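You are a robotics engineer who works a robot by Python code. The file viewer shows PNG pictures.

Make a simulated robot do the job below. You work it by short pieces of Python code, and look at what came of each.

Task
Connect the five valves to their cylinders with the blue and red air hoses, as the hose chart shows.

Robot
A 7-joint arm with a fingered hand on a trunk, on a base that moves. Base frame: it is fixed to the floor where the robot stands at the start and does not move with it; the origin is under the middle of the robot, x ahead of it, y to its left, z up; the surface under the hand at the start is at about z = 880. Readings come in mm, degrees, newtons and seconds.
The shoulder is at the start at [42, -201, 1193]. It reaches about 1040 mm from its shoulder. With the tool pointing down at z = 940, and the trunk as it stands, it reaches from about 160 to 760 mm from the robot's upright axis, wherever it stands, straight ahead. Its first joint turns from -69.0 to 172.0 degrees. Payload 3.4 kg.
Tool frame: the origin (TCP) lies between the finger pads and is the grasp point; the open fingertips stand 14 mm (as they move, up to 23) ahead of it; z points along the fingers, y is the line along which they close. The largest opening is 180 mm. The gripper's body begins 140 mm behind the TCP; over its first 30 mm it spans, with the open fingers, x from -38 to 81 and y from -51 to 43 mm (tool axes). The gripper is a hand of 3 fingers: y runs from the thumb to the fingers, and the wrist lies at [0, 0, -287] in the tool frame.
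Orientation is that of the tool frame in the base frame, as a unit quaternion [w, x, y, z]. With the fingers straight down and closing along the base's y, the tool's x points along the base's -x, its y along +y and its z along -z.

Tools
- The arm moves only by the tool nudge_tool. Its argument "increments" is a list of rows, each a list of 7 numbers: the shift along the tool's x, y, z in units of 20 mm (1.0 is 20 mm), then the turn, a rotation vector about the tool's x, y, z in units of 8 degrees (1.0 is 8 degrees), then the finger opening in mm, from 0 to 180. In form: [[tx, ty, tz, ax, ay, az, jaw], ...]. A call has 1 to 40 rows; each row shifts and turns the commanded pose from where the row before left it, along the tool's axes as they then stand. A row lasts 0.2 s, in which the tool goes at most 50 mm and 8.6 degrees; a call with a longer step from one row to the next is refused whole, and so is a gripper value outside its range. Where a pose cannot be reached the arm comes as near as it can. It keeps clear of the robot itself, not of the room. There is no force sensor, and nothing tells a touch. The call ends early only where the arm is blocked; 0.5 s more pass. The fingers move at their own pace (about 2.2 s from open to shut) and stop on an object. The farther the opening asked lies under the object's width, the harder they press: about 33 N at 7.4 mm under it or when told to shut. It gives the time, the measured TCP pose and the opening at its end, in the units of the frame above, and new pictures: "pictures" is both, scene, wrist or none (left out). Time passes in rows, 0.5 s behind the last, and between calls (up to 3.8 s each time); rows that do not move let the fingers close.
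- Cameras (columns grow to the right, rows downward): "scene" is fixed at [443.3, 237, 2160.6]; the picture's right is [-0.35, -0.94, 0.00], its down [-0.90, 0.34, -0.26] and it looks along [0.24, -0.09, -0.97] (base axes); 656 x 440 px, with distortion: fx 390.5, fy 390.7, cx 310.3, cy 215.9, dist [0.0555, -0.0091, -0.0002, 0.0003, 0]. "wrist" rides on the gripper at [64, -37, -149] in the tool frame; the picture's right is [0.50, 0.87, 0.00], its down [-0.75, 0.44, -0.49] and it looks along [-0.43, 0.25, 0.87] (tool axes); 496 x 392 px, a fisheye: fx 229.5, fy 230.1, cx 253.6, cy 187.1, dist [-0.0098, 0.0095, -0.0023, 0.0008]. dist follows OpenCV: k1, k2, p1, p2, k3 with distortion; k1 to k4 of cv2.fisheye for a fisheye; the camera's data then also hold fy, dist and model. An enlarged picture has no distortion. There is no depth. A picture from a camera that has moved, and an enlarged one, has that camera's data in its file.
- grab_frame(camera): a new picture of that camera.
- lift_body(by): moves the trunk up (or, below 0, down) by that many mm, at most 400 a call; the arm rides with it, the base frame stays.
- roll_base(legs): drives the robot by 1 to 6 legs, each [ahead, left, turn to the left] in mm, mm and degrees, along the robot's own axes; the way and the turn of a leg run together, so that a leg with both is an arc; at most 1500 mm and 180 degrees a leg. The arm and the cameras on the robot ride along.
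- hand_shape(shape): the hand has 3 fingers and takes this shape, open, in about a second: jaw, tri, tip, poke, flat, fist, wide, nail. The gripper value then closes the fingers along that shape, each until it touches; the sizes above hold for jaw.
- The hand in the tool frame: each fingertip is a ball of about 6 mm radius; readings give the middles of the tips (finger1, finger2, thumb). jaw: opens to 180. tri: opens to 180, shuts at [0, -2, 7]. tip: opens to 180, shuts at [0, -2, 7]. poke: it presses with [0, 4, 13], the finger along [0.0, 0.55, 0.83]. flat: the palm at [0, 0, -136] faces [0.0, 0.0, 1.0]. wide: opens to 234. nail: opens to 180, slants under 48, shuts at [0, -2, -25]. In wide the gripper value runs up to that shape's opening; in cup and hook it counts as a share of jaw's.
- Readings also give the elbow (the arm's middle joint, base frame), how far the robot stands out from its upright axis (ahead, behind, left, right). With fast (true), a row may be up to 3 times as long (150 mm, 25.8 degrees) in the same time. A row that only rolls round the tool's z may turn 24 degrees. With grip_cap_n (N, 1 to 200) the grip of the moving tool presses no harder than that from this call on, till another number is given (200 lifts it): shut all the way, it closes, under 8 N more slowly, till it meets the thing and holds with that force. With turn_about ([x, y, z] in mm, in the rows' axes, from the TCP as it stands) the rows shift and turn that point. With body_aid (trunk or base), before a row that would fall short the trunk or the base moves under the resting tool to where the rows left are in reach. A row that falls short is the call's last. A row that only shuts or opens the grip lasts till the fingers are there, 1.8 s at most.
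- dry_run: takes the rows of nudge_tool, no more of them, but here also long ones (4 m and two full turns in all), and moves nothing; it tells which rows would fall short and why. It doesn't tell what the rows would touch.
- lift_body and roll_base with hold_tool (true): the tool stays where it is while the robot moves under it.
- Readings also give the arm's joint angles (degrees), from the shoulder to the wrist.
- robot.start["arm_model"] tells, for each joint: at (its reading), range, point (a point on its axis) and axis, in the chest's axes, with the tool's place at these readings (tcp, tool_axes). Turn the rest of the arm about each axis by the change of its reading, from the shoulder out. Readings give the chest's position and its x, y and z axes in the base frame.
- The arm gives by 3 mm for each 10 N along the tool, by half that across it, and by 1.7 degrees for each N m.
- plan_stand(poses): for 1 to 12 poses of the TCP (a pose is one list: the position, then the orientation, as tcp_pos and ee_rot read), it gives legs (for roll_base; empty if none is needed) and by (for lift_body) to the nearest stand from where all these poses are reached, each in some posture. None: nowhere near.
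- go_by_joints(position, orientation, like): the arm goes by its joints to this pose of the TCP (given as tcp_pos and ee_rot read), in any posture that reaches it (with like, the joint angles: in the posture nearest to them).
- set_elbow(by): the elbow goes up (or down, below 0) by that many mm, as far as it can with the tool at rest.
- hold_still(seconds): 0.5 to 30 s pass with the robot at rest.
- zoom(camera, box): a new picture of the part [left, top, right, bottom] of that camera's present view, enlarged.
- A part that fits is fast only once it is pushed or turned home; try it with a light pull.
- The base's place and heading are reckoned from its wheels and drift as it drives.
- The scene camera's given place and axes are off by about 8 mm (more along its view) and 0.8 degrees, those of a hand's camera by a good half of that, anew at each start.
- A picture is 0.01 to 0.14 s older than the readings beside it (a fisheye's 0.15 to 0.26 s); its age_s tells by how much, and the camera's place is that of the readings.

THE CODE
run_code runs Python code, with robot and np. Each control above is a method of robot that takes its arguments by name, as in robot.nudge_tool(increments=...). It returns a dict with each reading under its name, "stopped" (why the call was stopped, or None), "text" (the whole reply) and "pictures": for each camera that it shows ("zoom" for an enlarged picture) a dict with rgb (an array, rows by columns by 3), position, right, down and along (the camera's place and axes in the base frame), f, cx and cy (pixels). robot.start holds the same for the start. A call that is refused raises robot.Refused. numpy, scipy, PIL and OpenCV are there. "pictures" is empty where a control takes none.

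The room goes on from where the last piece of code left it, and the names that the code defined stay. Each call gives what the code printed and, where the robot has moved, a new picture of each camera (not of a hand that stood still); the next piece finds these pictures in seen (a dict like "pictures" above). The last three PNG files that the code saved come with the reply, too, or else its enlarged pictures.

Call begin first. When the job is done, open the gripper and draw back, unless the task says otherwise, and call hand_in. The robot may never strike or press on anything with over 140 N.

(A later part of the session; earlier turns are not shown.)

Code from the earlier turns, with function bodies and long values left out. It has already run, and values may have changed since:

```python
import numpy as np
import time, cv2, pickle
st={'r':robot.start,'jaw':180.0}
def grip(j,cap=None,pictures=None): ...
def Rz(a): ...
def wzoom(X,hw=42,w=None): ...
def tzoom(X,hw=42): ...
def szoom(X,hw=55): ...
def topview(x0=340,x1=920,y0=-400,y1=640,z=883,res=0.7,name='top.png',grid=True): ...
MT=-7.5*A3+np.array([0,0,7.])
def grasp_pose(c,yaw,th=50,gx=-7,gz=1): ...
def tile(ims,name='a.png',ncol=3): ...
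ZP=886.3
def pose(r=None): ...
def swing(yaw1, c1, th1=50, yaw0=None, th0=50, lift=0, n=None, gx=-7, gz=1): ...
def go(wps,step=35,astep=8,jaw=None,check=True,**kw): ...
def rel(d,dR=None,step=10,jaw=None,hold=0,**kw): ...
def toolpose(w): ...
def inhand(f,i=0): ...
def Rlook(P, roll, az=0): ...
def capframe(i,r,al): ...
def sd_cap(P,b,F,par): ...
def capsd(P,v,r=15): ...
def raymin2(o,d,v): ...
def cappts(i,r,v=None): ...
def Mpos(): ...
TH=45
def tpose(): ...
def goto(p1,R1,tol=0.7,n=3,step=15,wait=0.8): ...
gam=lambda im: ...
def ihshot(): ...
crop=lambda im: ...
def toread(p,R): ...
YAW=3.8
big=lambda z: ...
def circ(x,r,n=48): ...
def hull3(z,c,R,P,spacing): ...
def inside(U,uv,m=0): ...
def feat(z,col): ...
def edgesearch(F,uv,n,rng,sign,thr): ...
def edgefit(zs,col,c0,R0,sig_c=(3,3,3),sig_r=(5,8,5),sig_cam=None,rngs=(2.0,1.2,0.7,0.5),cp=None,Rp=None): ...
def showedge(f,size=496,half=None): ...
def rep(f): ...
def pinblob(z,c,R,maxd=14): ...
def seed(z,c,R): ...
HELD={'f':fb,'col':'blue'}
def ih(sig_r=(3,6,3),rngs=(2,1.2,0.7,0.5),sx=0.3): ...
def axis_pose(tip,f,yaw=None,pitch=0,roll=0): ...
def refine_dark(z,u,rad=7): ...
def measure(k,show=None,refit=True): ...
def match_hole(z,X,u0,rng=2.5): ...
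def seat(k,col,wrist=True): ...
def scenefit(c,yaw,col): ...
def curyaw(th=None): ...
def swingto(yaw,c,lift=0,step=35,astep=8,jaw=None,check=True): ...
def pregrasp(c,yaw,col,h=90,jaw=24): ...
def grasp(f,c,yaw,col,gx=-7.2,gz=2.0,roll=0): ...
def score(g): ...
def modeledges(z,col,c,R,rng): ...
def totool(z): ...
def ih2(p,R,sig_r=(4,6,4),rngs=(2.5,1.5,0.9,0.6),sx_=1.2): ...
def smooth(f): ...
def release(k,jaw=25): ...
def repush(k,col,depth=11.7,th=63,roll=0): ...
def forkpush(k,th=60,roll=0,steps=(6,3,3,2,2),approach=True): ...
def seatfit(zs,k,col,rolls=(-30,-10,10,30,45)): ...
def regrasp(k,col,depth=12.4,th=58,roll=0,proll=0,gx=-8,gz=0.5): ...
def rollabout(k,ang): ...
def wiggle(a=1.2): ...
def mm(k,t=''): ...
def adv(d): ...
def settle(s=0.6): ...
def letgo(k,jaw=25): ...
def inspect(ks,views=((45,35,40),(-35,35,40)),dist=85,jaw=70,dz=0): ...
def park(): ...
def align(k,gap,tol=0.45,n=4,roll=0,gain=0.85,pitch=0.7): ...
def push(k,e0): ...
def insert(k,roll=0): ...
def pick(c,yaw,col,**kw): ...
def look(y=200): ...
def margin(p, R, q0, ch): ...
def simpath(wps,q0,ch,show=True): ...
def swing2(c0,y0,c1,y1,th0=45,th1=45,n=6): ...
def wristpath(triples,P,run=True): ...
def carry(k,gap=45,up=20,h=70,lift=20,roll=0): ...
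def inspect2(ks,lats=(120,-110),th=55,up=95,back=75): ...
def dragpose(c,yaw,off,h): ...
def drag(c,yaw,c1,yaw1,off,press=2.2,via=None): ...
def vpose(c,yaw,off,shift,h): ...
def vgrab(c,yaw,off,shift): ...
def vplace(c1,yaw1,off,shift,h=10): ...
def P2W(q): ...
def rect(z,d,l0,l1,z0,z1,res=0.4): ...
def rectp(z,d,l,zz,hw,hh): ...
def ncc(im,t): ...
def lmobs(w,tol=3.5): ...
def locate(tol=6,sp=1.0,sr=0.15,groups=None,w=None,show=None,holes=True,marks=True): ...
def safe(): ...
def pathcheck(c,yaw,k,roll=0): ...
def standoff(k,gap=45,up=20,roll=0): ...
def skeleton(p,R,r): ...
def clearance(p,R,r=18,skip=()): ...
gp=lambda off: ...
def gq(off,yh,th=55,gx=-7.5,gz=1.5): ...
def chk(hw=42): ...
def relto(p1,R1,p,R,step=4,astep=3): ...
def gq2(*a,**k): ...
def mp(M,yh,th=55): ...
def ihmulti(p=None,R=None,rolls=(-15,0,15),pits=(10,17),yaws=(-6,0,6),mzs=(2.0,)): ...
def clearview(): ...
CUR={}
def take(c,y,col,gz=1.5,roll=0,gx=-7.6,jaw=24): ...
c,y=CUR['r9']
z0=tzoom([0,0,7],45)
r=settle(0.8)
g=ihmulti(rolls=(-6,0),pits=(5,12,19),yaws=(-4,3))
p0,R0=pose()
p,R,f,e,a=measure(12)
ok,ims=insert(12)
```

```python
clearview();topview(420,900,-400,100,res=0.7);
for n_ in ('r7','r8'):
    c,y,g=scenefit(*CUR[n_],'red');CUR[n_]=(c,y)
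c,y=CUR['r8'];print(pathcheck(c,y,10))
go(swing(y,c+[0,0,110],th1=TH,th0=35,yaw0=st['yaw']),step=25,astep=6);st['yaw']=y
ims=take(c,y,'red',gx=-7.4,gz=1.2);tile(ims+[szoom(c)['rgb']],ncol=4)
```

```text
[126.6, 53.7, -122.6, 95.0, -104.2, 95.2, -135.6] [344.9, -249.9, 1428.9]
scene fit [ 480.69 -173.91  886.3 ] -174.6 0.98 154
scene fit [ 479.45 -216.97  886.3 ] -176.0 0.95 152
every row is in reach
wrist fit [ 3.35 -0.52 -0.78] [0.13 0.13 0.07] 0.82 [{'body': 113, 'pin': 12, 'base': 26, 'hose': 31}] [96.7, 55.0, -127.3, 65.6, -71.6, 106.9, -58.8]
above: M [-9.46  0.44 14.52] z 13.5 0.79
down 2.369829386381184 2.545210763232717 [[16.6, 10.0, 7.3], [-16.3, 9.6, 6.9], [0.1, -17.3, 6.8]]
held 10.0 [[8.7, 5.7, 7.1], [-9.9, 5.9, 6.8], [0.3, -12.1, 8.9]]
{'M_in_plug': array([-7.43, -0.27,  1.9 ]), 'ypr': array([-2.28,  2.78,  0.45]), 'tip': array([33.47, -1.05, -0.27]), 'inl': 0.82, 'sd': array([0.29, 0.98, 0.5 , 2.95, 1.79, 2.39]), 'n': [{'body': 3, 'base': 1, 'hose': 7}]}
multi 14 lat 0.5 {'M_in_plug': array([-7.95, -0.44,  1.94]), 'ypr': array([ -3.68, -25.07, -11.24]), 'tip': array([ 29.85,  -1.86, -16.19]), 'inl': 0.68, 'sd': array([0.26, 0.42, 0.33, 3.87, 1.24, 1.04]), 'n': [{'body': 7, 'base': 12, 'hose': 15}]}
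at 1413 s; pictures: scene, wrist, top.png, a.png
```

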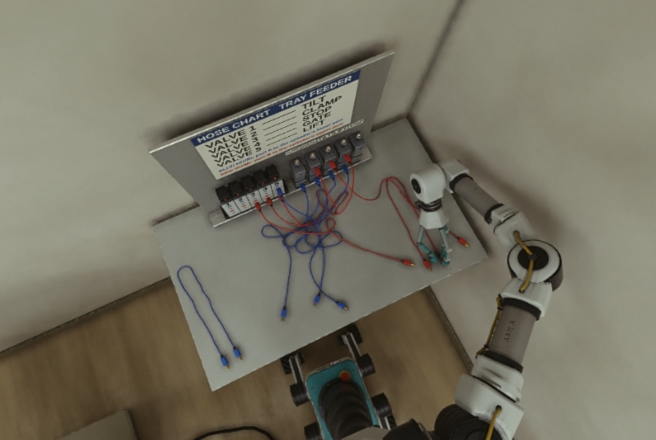

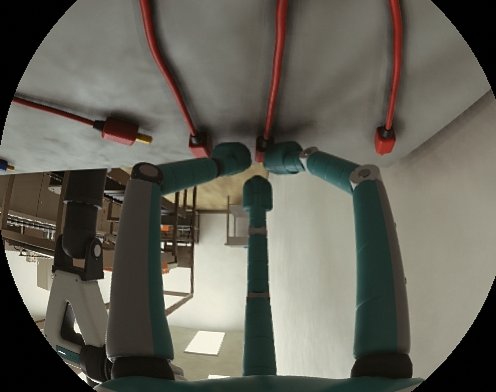

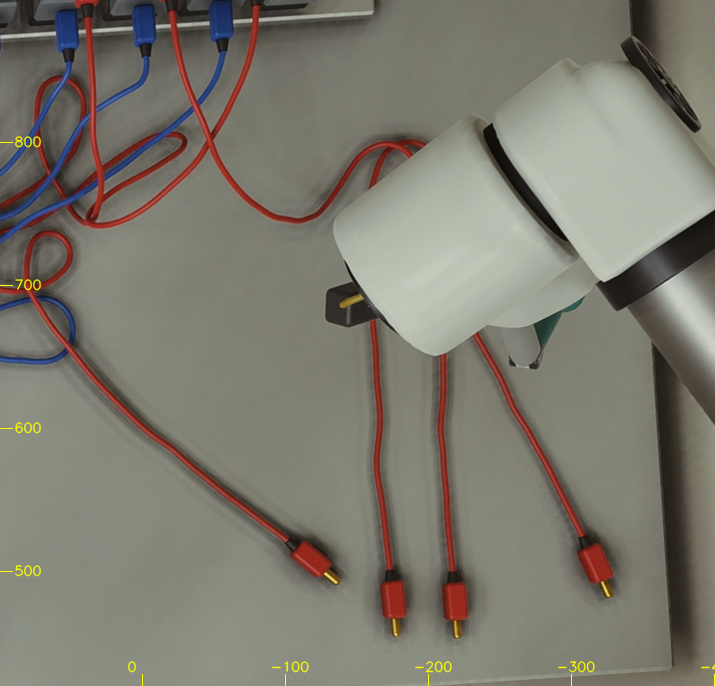

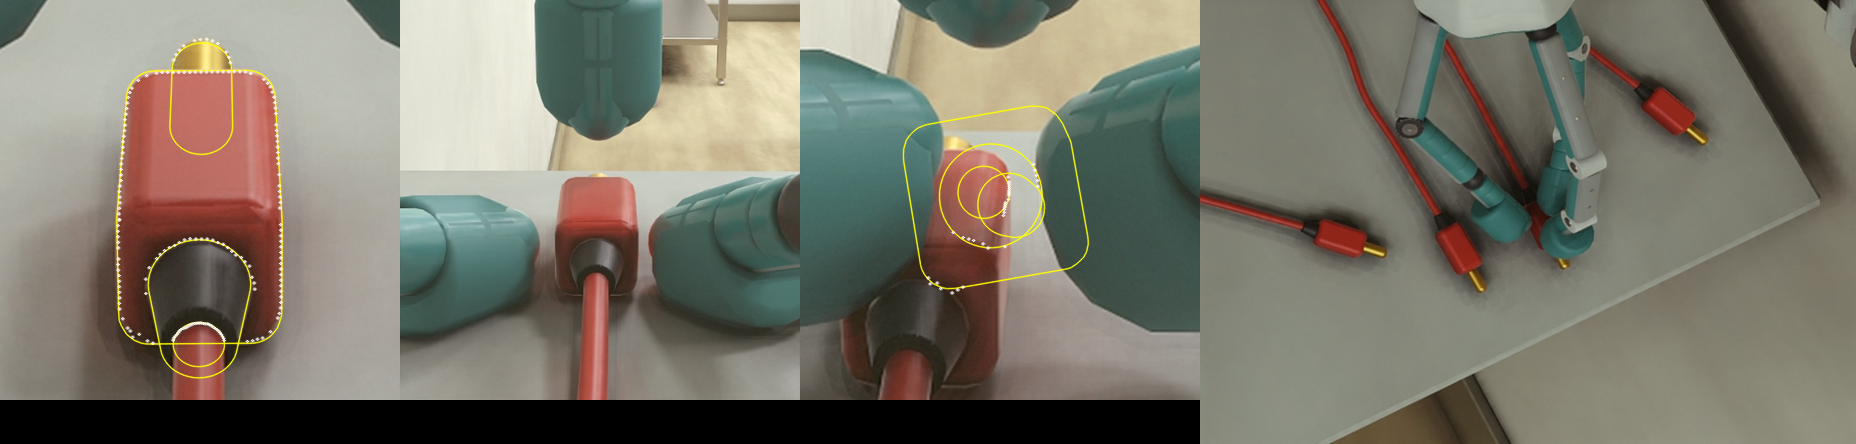

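```python
grip(24,cap=40);rel([0,0,60],step=15);settle(0.5)
go([grasp_pose([560,-200,1030],-165,45)]);st['yaw']=-165;settle(0.8)
for n_ in ('r7','r8'):
    c,y,g=scenefit(*CUR[n_],'red');CUR[n_]=(c,y)
topview(420,640,-350,-60,res=0.35);
```

```text
scene fit [ 480.68 -173.87  886.3 ] -174.4 0.96 153
scene fit [ 476.95 -219.69  886.3 ] -178.8 0.97 156
at 1418 s; pictures: scene, wrist, top.png
```

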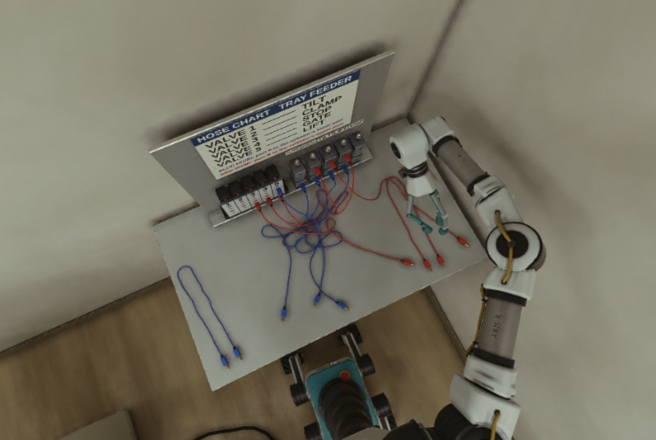

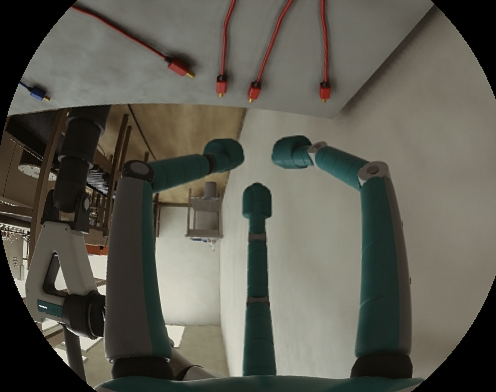

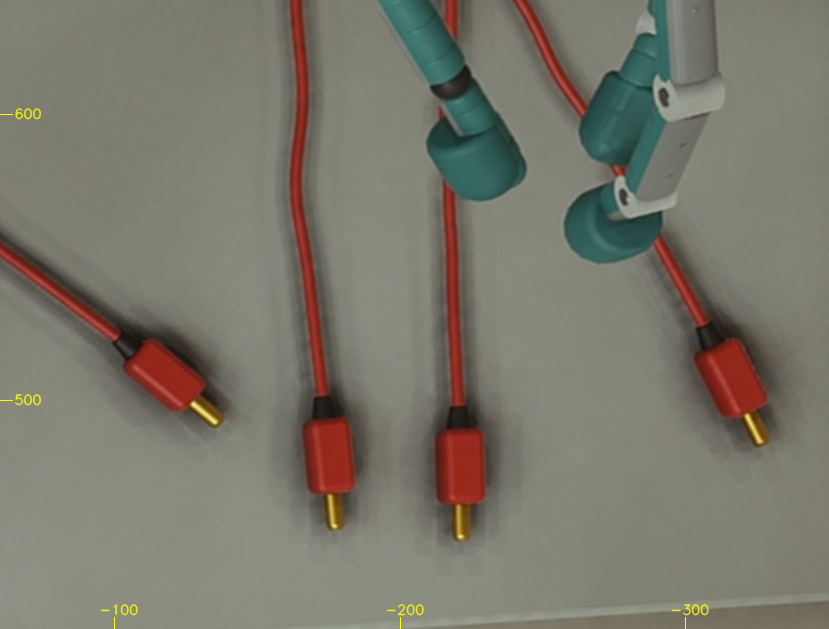

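```python
c,y=CUR['r8']
ims=take(c,y,'red',gx=-5.3,gz=0.8);tile(ims+[szoom(c)['rgb']],ncol=4)
```

```text
wrist fit [ 3.56  0.31 -0.79] [ 0.13  0.12 -0.02] 0.78 [{'body': 111, 'pin': 11, 'base': 26, 'hose': 26}] [96.5, 54.5, -130.4, 63.7, -68.5, 105.4, -58.6]
above: M [-8.9   0.37 14.56] z 13.6 0.83
down 2.584849696755782 2.4476662428545524 [[15.3, 8.6, 6.6], [-16.5, 9.1, 6.9], [0.2, -16.8, 7.4]]
held 15.1 [[11.7, 4.7, 7.0], [-0.8, 3.0, 3.3], [0.1, -12.3, 6.2]]
{'M_in_plug': array([-8.09, -0.4 ,  2.35]), 'ypr': array([  4.48, -13.33,  -1.82]), 'tip': array([ 32.5 ,   2.87, -10.16]), 'inl': 0.84, 'sd': array([0.18, 0.19, 0.32, 1.78, 0.5 , 0.62]), 'n': [{'body': 12, 'base': 24, 'hose': 32}]}
multi 46 lat 0.3 {'M_in_plug': array([-7.48, -0.7 ,  2.34]), 'ypr': array([  4.91, -14.01,  -5.8 ]), 'tip': array([ 31.75,   3.18, -10.43]), 'inl': 0.88, 'sd': array([0.17, 0.16, 0.29, 1.39, 0.43, 0.56]), 'n': [{'body': 17, 'base': 28, 'hose': 32}]}
at 1431 s; pictures: scene, wrist, a.png
```

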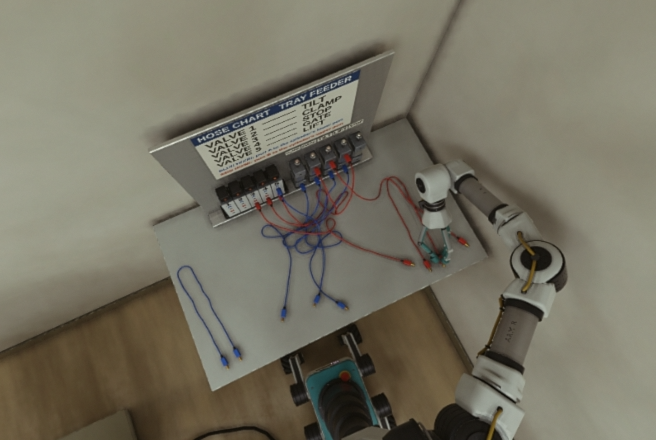

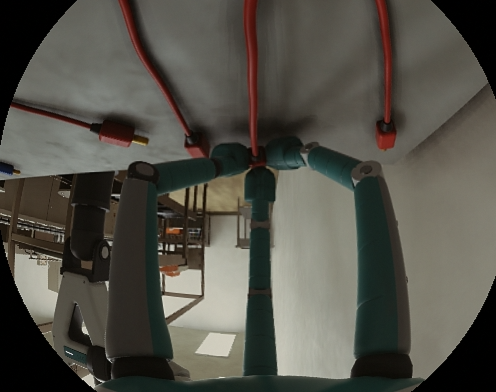

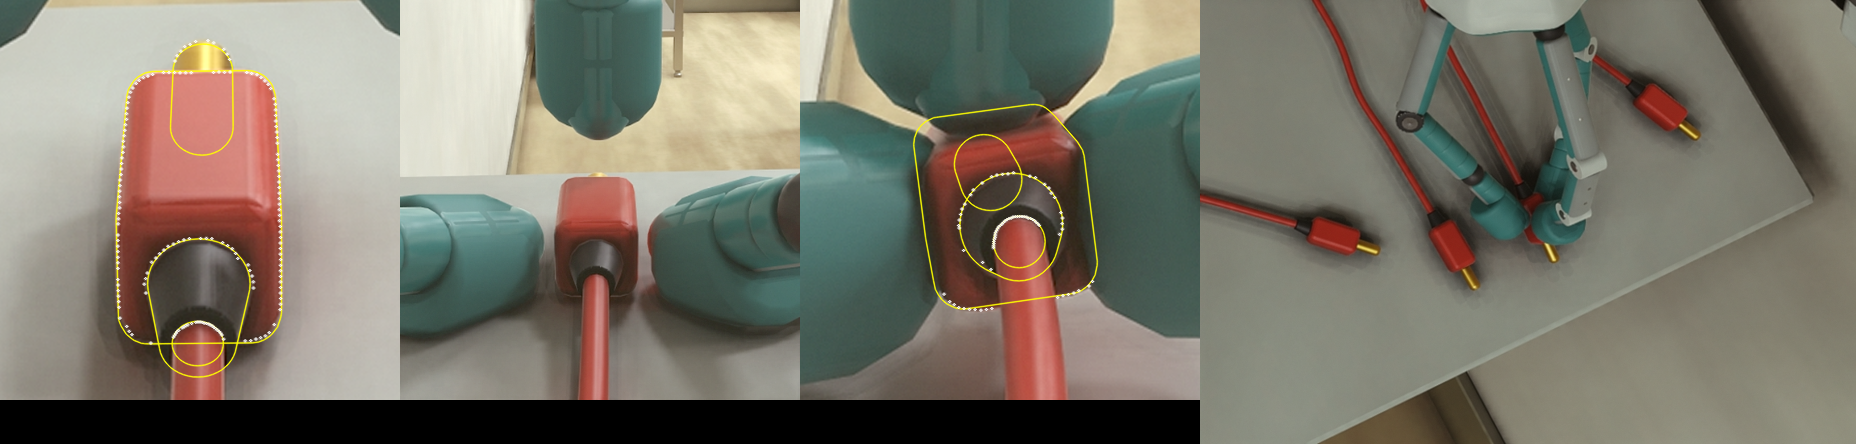

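```python
f=carry(10,lift=10)
p,R,f,e,a=measure(10);tile(showedge(f,400));print(st['r']['fingertips'])
```

```text
[[9.2, 6.5, 6.2], [-3.3, 2.3, 2.8], [0.5, -11.0, 6.3]] [113.4, 39.5, -123.1, 114.1, -146.3, 56.8, -142.0] [426.3, -180.2, 1400.0]
multi 52 lat -0.5 {'M_in_plug': array([-7.48, -1.11,  1.79]), 'ypr': array([ -0.72, -12.15,  -2.38]), 'tip': array([32.36,  0.63, -8.84]), 'inl': 0.9, 'sd': array([0.15, 0.16, 0.28, 1.38, 0.41, 0.55]), 'n': [{'body': 18, 'base': 33, 'hose': 31}]}
  tip [-46.45  -0.01  19.44] y/p [-0.92  0.53] | nh (7, 18) rms 0.24 d [ 0.41 -0.12 -0.3 ] | inhand [ -0.9  -12.06  -1.44] M [-6.24 -1.02  1.55] inl 0.87 [[17, 29, 30], [2, 4, 27]] pin 4
[[9.2, 6.5, 6.2], [-3.3, 2.3, 2.8], [0.5, -11.0, 6.3]]
at 1442 s; pictures: scene, wrist, a.png
```

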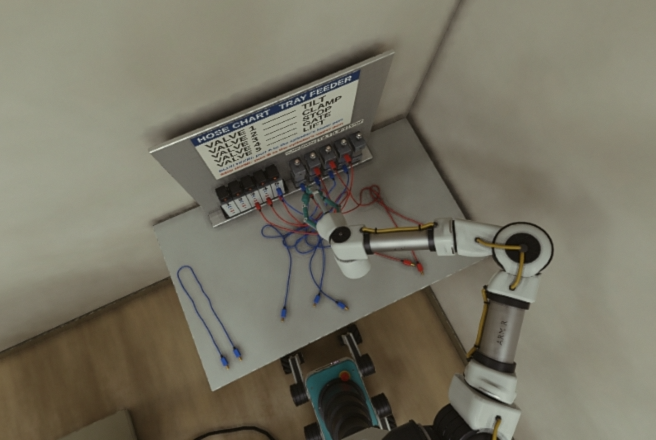

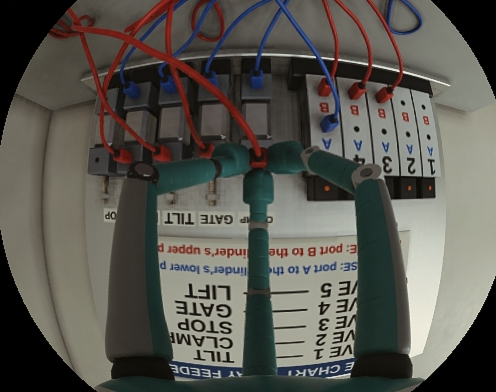

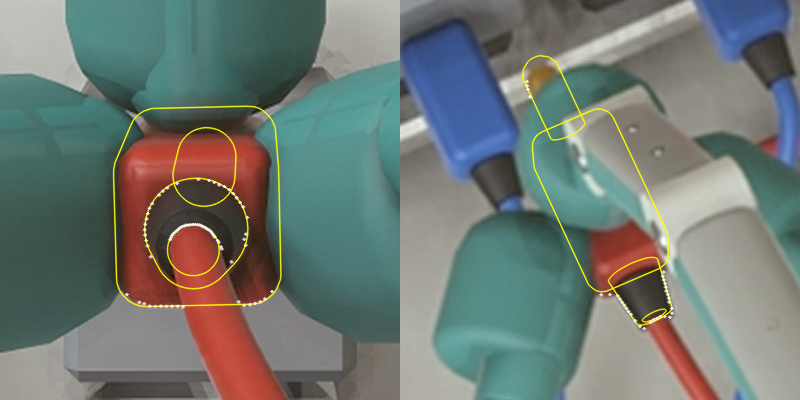

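```python
ok,ims=insert(10);print(ok);tile(ims,ncol=4)
if ok:
    safe();go(swing(-70,[720,-230,1130],th1=35,th0=TH,yaw0=st['yaw']));st['yaw']=-70;r=settle(1);print(r['elbow']);topview(420,900,-400,150,res=0.55);
```

```text
tip [-46.34  -0.05  19.44] y/p [-0.95  0.54] | nh (7, 18) rms 0.24 d [ 0.41 -0.13 -0.29] | inhand [ -0.94 -12.04  -1.15] M [-6.34 -1.    1.57] inl 0.86 [[20, 32, 31], [2, 3, 26]] pin 3
  tip [-11.62   0.36  -0.24] y/p [-0.18 -0.32] | nh (8, 15) rms 0.26 d [ 1.36 -0.47  0.17] | inhand [ -1.17 -13.3   -1.3 ] M [-6.6  -1.07  1.68] inl 0.92 [[16, 35, 29], [1, 5, 24]] pin 5
aligned [-11.62   0.26   0.51] [-0.18 -0.39]
  tip [-11.77   0.38  -0.22] y/p [-0.15 -0.32] | nh (8, 15) rms 0.27 d [ 1.36 -0.47  0.18] | inhand [ -1.14 -13.3   -1.13] M [-6.45 -1.08  1.66] inl 0.89 [[18, 30, 26], [1, 4, 25]] pin 4
  tip [-2.35  0.45 -0.86] y/p [0.14 0.53] | nh (8, 10) rms 0.20 d [ 0.29  0.41 -0.85] | inhand [ -1.35 -12.83  -0.71] M [-6.35 -0.97  1.58] inl 0.90 [[18, 30, 29], [2, 2, 22]] pin 2
  tip [-3.43 -0.27  0.44] y/p [0.09 1.  ] | nh (8, 10) rms 0.19 d [ 0.32 -0.02  0.34] | inhand [ -1.39 -12.38  -0.66] M [-6.37 -0.95  1.56] inl 0.91 [[18, 33, 29], [1, 3, 24]] pin 3
  tip [-3.59 -0.01  0.3 ] y/p [0.37 0.77] | nh (8, 10) rms 0.20 d [ 0.3  -0.04  0.32] | inhand [ -1.1  -12.6   -0.56] M [-6.24 -0.97  1.53] inl 0.89 [[18, 32, 30], [1, 3, 24]] pin 3
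aligned [-3.59 -0.11  0.59] [0.37 0.07]
  tip [ 5.24 -0.65  0.94] y/p [0.12 2.75] | nh (8, 9) rms 0.18 d [ 0.34  0.13 -0.87] | inhand [ -1.42 -10.63  -1.77] M [-5.79 -0.75  2.  ] inl 0.88 [[16, 31, 30], [1, 21]] pin 0
    entered cmd 6.5 M [-26.6   -1.4    1.43]
   rear offset [-0.82 -0.63]
  tip [11.21 -0.7   0.35] y/p [-0.54  0.77] | nh (7, 8) rms 0.27 d [0.06 0.26 0.21] | inhand [ -2.06 -12.42  -2.82] M [-4.47 -0.23  2.34] inl 0.92 [[14, 35, 27], [2, 17]] pin 0
    pushed cmd 19.0 M [-19.28  -0.54   2.3 ]
  tip [13.57 -0.68  0.42] y/p [-0.77 -0.32] | nh (7, 8) rms 0.21 d [ 0.79  0.46 -0.04] | inhand [ -2.31 -13.63  -2.63] M [-4.69 -0.4   2.1 ] inl 0.89 [[12, 33, 26], [1, 19]] pin 0
    wiggled cmd 19.0 M [-17.11  -0.58   2.7 ]
  tip [14.51 -1.61  0.39] y/p [-2.05 -1.  ] | nh (7, 8) rms 0.22 d [-0.43  0.27 -1.03] | inhand [ -3.64 -14.29  -2.82] M [-4.6  -0.2   2.12] inl 0.93 [[18, 31, 26], [20]] pin 0
    wiggled cmd 20.8 M [-16.04  -0.63   3.05]
  tip [14.25 -0.76  1.3 ] y/p [-1.26  1.94] | nh (7, 8) rms 0.23 d [ 0.53 -0.54  1.58] | inhand [ -2.75 -11.68  -4.1 ] M [-5.61 -0.58  1.74] inl 0.97 [[14, 31, 29], [1, 22]] pin 0
    pulled cmd 13.3 M [-17.4   -0.52   2.  ]
True
[356.1, -239.6, 1432.1]
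at 1474 s; pictures: scene, wrist, a.png, top.png
```

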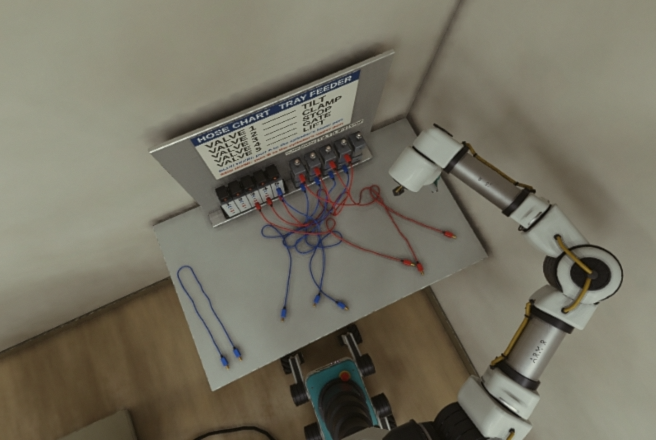

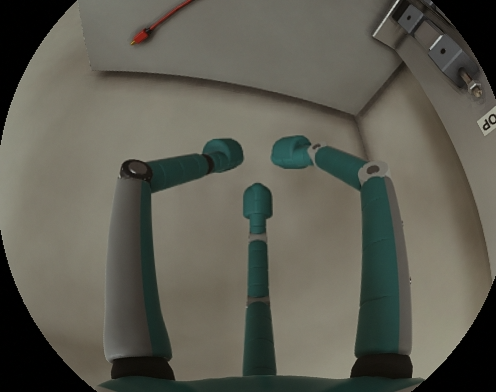

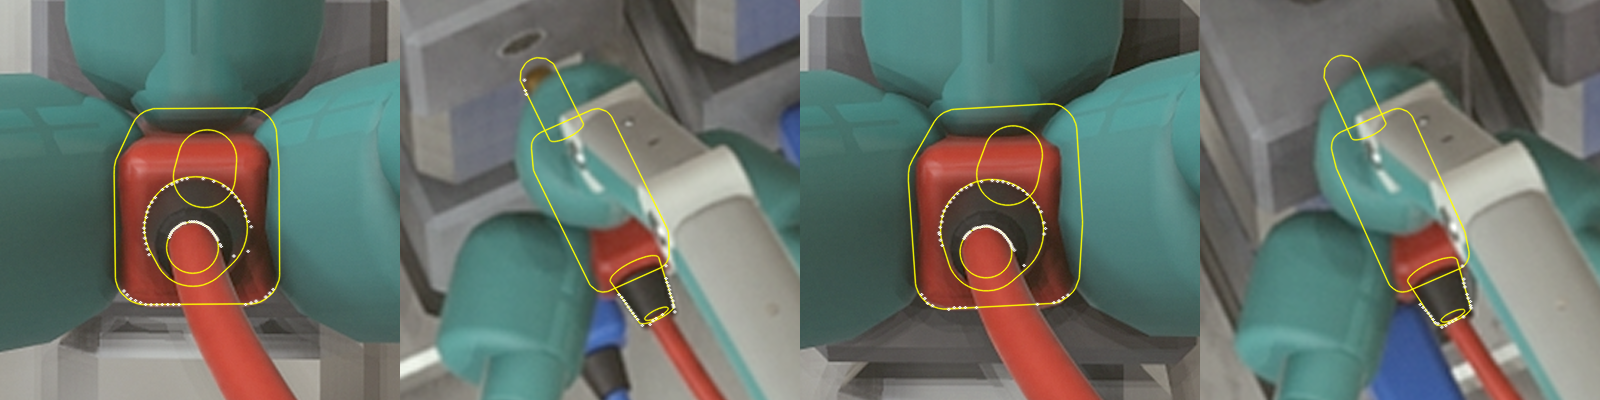

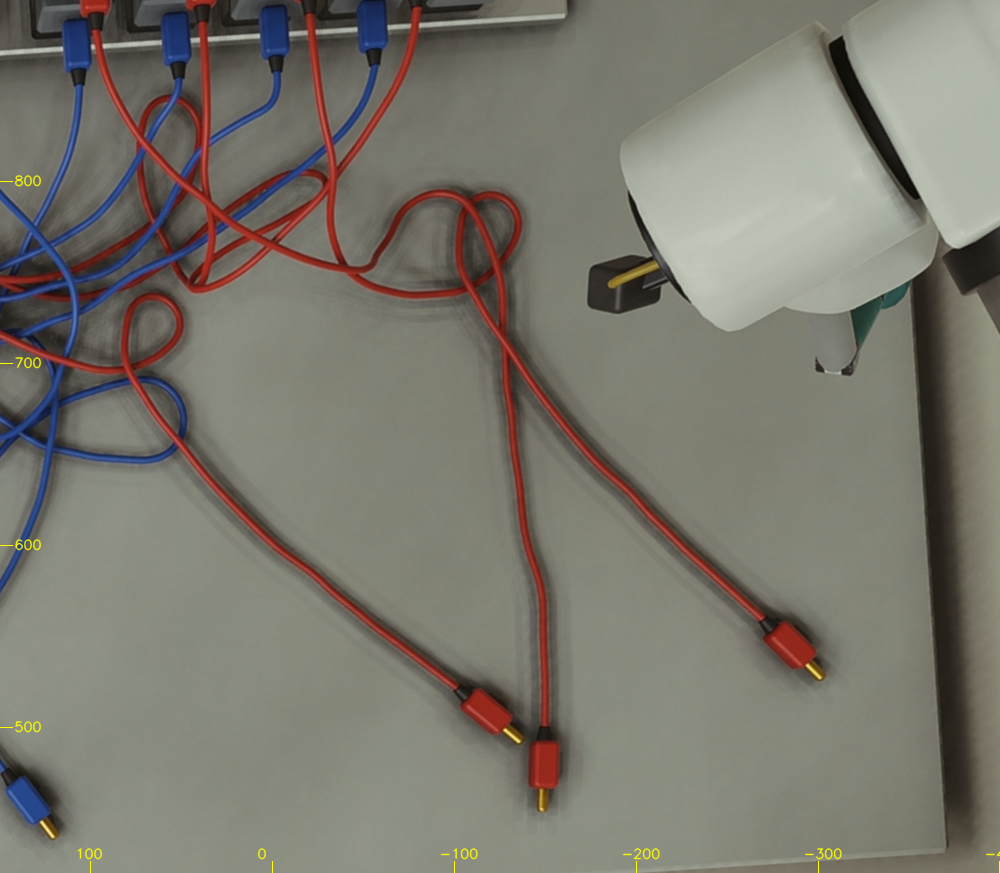

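```python
def place(c1,yaw1,h=25,via=()):
    rel([0,0,h-12],step=8)
    c1=np.r_[c1[0],c1[1],ZP];y0=curyaw();p0,R0=pose();M0=p0+R0@MT;c0=M0-Rz(y0)@[-7,0,1]
    pts=[(c0,y0)]+[(np.r_[v[0],v[1],ZP+h],v[2]) for v in via]+[(c1+[0,0,h],yaw1)];wps=[]
    for (a,ya),(b,yb) in zip(pts[:-1],pts[1:]):
        n=max(1,int(abs(yb-ya)/15+0.99))
        for s in np.linspace(0,1,n+1)[1:]: wps.append(grasp_pose(a*(1-s)+b*s,ya*(1-s)+yb*s,TH,-6,2))
    go(wps,step=16,astep=5);st['yaw']=yaw1;settle(0.6)
    a,b=Mpos();z=0.6*a[2]+0.4*b[2];rel([0,0,ZP+3.5-z],step=5);settle(0.5);grip(26,cap=40);settle(0.5);rel([0,0,15],step=5);rel([0,0,45],step=15);settle(0.5)
def held_ok():
    ft=np.array(st['r']['fingertips']);return np.linalg.norm(ft[1,:2])<8.5
for n_,c_,y_ in (('r6',(508,-117),-130),('r7',(481,-148),-181),('r10',(543,-285),-138)):
    c,y,g=scenefit(c_,y_,'red');CUR[n_]=(c,y)
c,y=CUR['r6']
go(swing(y,c+[0,0,110],th1=TH,th0=35,yaw0=st['yaw']),step=25,astep=6);st['yaw']=y
ims=take(c,y,'red',gx=-5.0,gz=1.5);print(held_ok())
if held_ok(): place((478,25),-165)
tile(ims+[szoom(np.array([490,-40,ZP]))['rgb']],ncol=4)
```

```text
scene fit [ 508.47 -116.54  886.3 ] -130.3 0.97 158
scene fit [ 479.93 -147.85  886.3 ] -182.0 0.97 158
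scene fit [ 544.79 -283.03  886.3 ] -135.2 0.92 154
wrist fit [ 1.19 -0.43 -0.92] [ 0.67 -0.48  0.01] 0.73 [{'body': 106, 'pin': 11, 'base': 28, 'hose': 30}] [101.1, 38.7, -129.6, 87.2, -84.4, 102.4, -66.0]
above: M [-5.75 -0.62 14.85] z 14.2 0.77
down 2.9028163534799205 2.2461599581207565 [[15.9, 8.4, 7.0], [-15.7, 10.2, 6.8], [0.2, -18.2, 6.4]]
held 14.1 [[11.5, 5.8, 7.5], [-1.7, 3.1, 3.4], [0.6, -11.1, 5.9]]
{'M_in_plug': array([-7.93, -1.21,  1.41]), 'ypr': array([  3.94, -13.19,  -2.91]), 'tip': array([32.54,  3.38, -9.17]), 'inl': 0.81, 'sd': array([0.16, 0.18, 0.3 , 1.68, 0.46, 0.58]), 'n': [{'body': 16, 'base': 34, 'hose': 30}]}
multi 50 lat -0.7 {'M_in_plug': array([-7.81, -1.16,  1.4 ]), 'ypr': array([  3.2 , -13.54,  -6.52]), 'tip': array([32.4,  2.8, -9.4]), 'inl': 0.89, 'sd': array([0.14, 0.18, 0.3 , 1.39, 0.43, 0.55]), 'n': [{'body': 18, 'base': 33, 'hose': 29}]}
True
at 1499 s; pictures: scene, wrist, a.png
```

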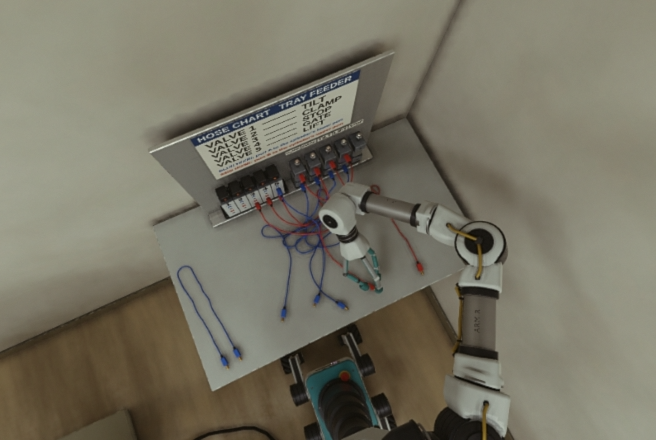

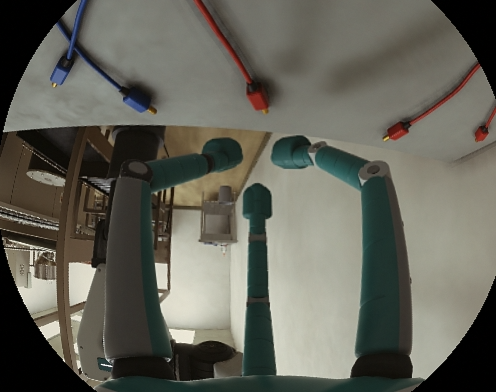

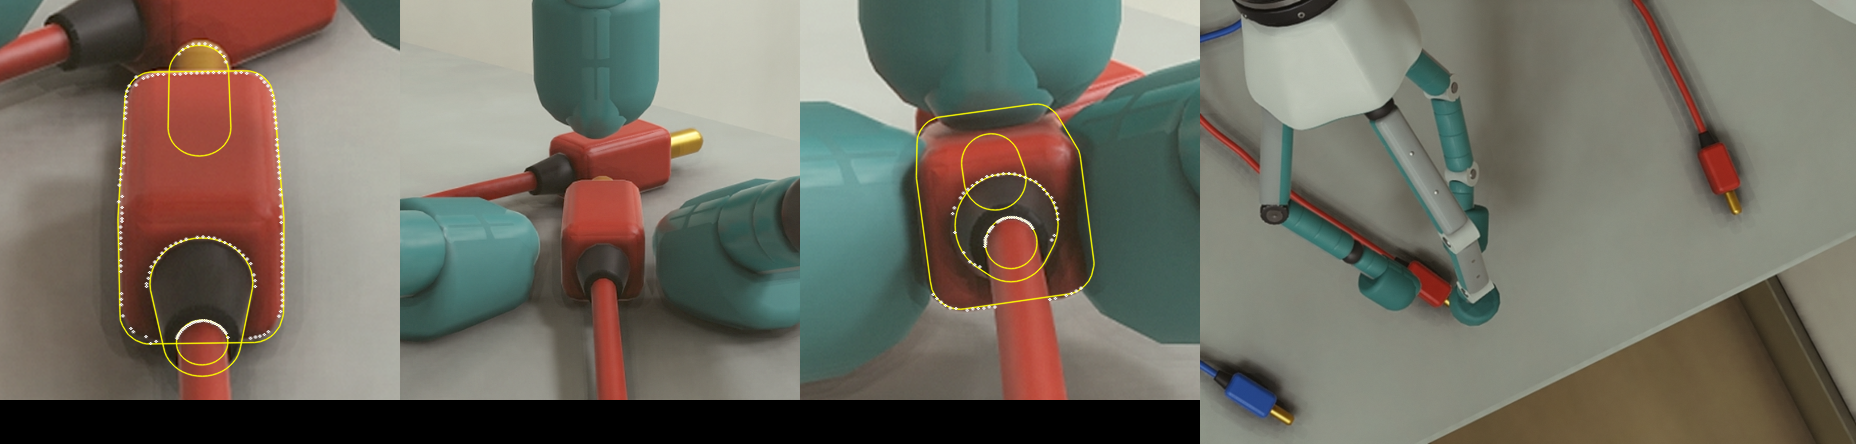

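```python
c,y=CUR['r10']
wps=swing(y,c+[0,0,110],th1=TH,th0=TH,yaw0=st['yaw'],lift=20);simpath(wps+[grasp_pose(c,y,TH)],np.array(st['r']['joint angles']),None)
rel([0,0,30],step=15)
go(swing(y,c+[0,0,110],th1=TH,th0=TH,yaw0=st['yaw']),step=25,astep=6);st['yaw']=y
ims=take(c,y,'red',gx=-5.0,gz=1.5);print(held_ok(),st['r']['elbow'])
if held_ok(): place((485,-62),-185,h=50,via=[(505,-190,-160)])
tile(ims,ncol=4)
go(swing(-70,[720,-230,1130],th1=35,th0=TH,yaw0=st['yaw']));st['yaw']=-70;r=settle(1);topview(420,900,-400,150,res=0.55);
```

```text
[ 111.   50. -135.   73.  -90.  106.  -90.] 0.0 9 [ 389. -241. 1363.]
    [  95.   48. -128.   66.  -94.   99.  -88.] 0.0 16 [ 409. -230. 1293.]
wrist fit [ 0.8  -0.97 -1.08] [ 0.52 -0.62 -0.06] 0.58 [{'body': 102, 'pin': 13, 'base': 26, 'hose': 29}] [102.6, 48.8, -132.4, 70.2, -91.3, 101.4, -87.5]
Traceback (most recent call last):
  File "code151", line 5, in <module>
    ims=take(c,y,'red',gx=-5.0,gz=1.5);print(held_ok(),st['r']['elbow'])
  File "code134", line 3, in take
    if f['inl']<0.6: tile(showedge(f));raise RuntimeError('bad wrist fit')
                                       ^^^^^^^^^^^^^^^^^^^^^^^^^^^^^^^^^^^
RuntimeError: bad wrist fit
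at 1509 s; pictures: scene, wrist, a.png
```

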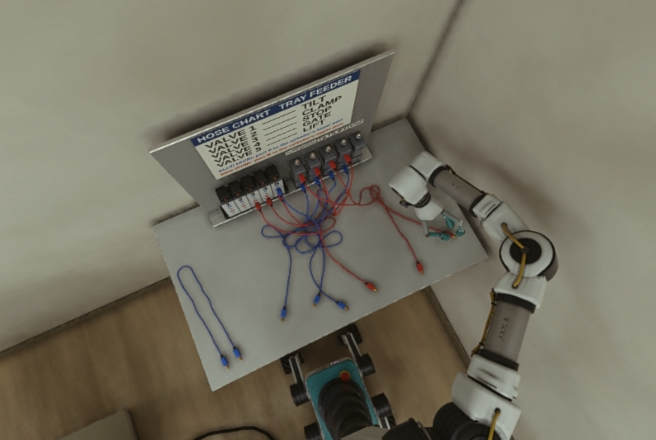

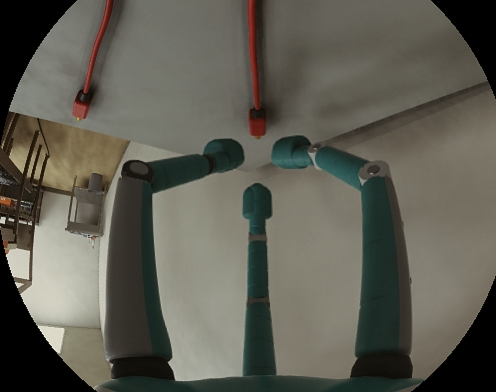

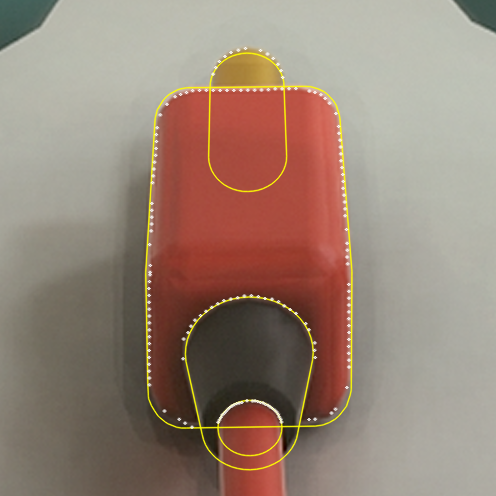

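```python
def take(c,y,col,gz=1.5,roll=0,gx=-5.2,jaw=24):
    f=pregrasp(c,y,col,jaw=jaw)
    if f['inl']<0.45: tile(showedge(f));raise RuntimeError('bad wrist fit')
    return take2(f,c,y,col,gz,roll,gx)
def take2(f,c,y,col,gz=1.5,roll=0,gx=-5.2):
    ims=grasp(f,c,y,col,gz=gz,roll=roll,gx=gx);HELD['gx']=-6.3
    g=ihmulti(rolls=(0,),pits=(3,10,17),yaws=(-4,3))
    return showedge(f,400)+[cv2.resize(ims[0],(400,400))]+showedge(g,400)
f=edgefit([wzoom(c,42)],'red',c+2*Rz(y)[:,0],Rz(y),sig_c=(2.0,3,0.3),sig_r=(0.5,0.5,2),rngs=(4,2.5,1.2,0.7),sig_cam=[0.02])
ims=take2(f,c,y,'red',gz=1.0,gx=-5.0);print(held_ok(),st['r']['elbow'])
if held_ok():
    place((485,-62),-185,h=50,via=[(505,-190,-160)])
    go(swing(-70,[720,-230,1130],th1=35,th0=TH,yaw0=st['yaw']));st['yaw']=-70;r=settle(1);topview(420,900,-400,150,res=0.55);
tile(ims,ncol=4)
```

```text
above: M [-6.4  -0.26 15.72] z 14.8 0.74
down 0.6107311962235826 2.544686079345638 [[15.8, 7.5, 8.0], [-16.0, 9.8, 7.0], [-0.3, -16.9, 7.5]]
held 15.8 [[9.5, 5.9, 5.5], [-1.1, 1.7, 3.3], [0.6, -12.2, 6.0]]
{'M_in_plug': array([-7.85, -0.85,  1.18]), 'ypr': array([ -1.34, -14.18,   1.05]), 'tip': array([32.54,  0.11, -9.42]), 'inl': 0.9, 'sd': array([0.15, 0.17, 0.3 , 1.36, 0.42, 0.54]), 'n': [{'body': 18, 'base': 31, 'hose': 32}]}
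multi 55 lat 0.2 {'M_in_plug': array([-6.44, -0.85,  0.94]), 'ypr': array([ -1.16, -14.06,   1.17]), 'tip': array([31.25,  0.24, -8.77]), 'inl': 0.93, 'sd': array([0.15, 0.16, 0.29, 1.36, 0.41, 0.52]), 'n': [{'body': 18, 'base': 36, 'hose': 32}]}
True [407.8, -228.1, 1305.2]
at 1535 s; pictures: scene, wrist, top.png, a.png
```

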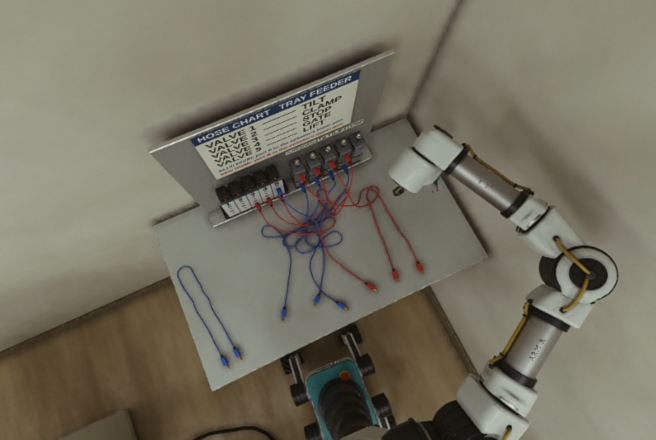

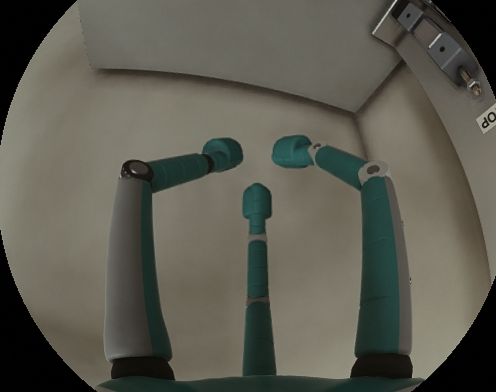

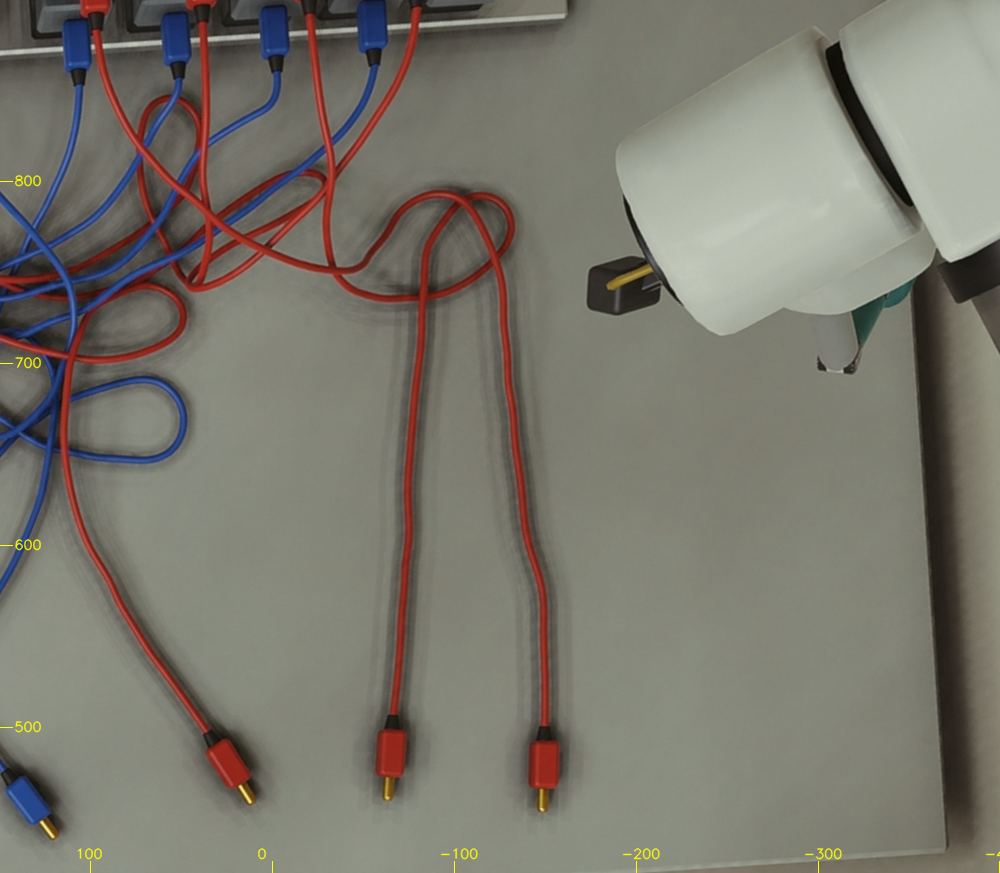

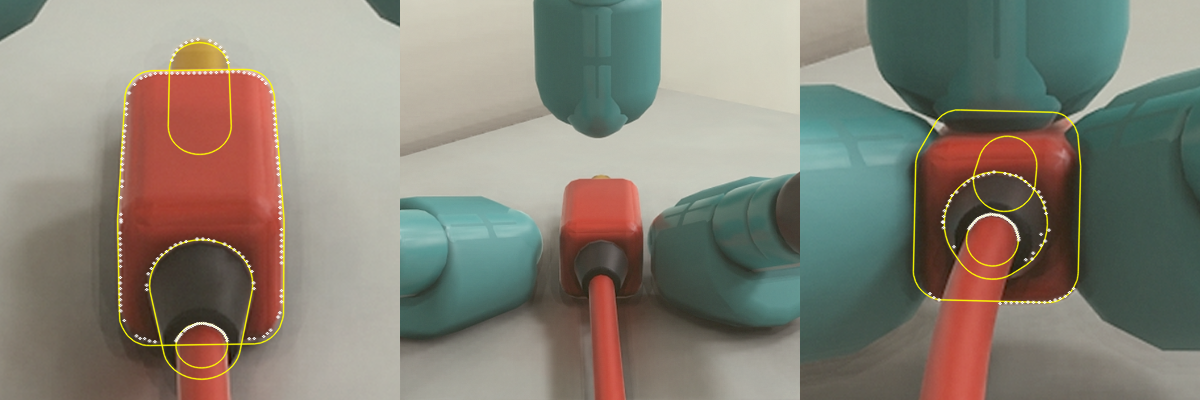

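```python
for n_,c_,y_ in (('r6',(480,24),-152),('r7',(481,-148),-181),('r10',(486,-65),-184)):
    c,y,g=scenefit(c_,y_,'red');CUR[n_]=(c,y)
c,y=CUR['r7'];print(pathcheck(c,y,6,roll=-15))
go(swing(y,c+[0,0,110],th1=TH,th0=35,yaw0=st['yaw']),step=25,astep=6);st['yaw']=y
ims=take(c,y,'red',gz=1.2);print(held_ok())
if held_ok():
    f=carry(6,roll=-15,h=90,lift=40)
    p,R,f,e,a=measure(6);ims+=showedge(f,400);print(st['r']['fingertips'])
tile(ims,ncol=5)
```

```text
scene fit [480.2   25.28 886.3 ] -147.7 0.95 149
scene fit [ 479.88 -147.88  886.3 ] -181.6 0.96 158
scene fit [485.98 -63.95 886.3 ] -184.2 0.97 158
every row is in reach
wrist fit [ 4.25 -0.04 -0.67] [ 0.17 -0.11  0.01] 0.82 [{'body': 113, 'pin': 10, 'base': 27, 'hose': 30}] [91.4, 52.9, -121.7, 68.2, -66.9, 105.7, -47.5]
above: M [-7.51 -0.79 12.68] z 11.9 0.83
down 2.660669294187869 2.148558242502986 [[14.8, 9.4, 6.2], [-15.1, 8.7, 7.8], [-0.4, -17.0, 7.2]]
held 14.3 [[11.1, 5.4, 7.0], [-0.9, 1.8, 5.1], [0.1, -12.5, 7.2]]
{'M_in_plug': array([-8.03, -0.14,  2.01]), 'ypr': array([  1.8 , -14.47,  -1.94]), 'tip': array([ 32.42,   1.1 , -10.46]), 'inl': 0.91, 'sd': array([0.17, 0.16, 0.31, 1.37, 0.44, 0.55]), 'n': [{'body': 16, 'base': 28, 'hose': 32}]}
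multi 50 lat 0.3 {'M_in_plug': array([-6.81, -0.3 ,  1.83]), 'ypr': array([  2.21, -14.53,  -2.75]), 'tip': array([ 31.26,   1.42, -10.02]), 'inl': 0.89, 'sd': array([0.16, 0.16, 0.31, 1.35, 0.41, 0.57]), 'n': [{'body': 19, 'base': 33, 'hose': 31}]}
True
[[9.6, 5.9, 5.2], [-2.3, 2.5, 3.3], [0.7, -12.1, 5.9]] [106.5, -3.4, -127.8, 92.3, -136.7, 71.5, -134.3] [502.9, 95.2, 1383.4]
multi 56 lat 0.1 {'M_in_plug': array([-6.43, -0.36,  1.28]), 'ypr': array([ -0.48, -14.97,   1.68]), 'tip': array([31.01,  0.14, -9.61]), 'inl': 0.88, 'sd': array([0.17, 0.17, 0.29, 1.93, 0.48, 0.53]), 'n': [{'body': 17, 'base': 39, 'hose': 32}]}
  tip [-46.8    0.84  19.54] y/p [-0.76 -2.12] | nh (2, 10) rms 0.17 d [ 0.8   0.   -1.09] | inhand [ -0.29 -14.87   2.1 ] M [-5.42 -0.37  1.12] inl 0.85 [[18, 35, 31], [14, 6, 20]] pin 6
[[9.6, 5.9, 5.2], [-2.3, 2.5, 3.3], [0.7, -12.1, 5.9]]
at 1564 s; pictures: scene, wrist, a.png
```

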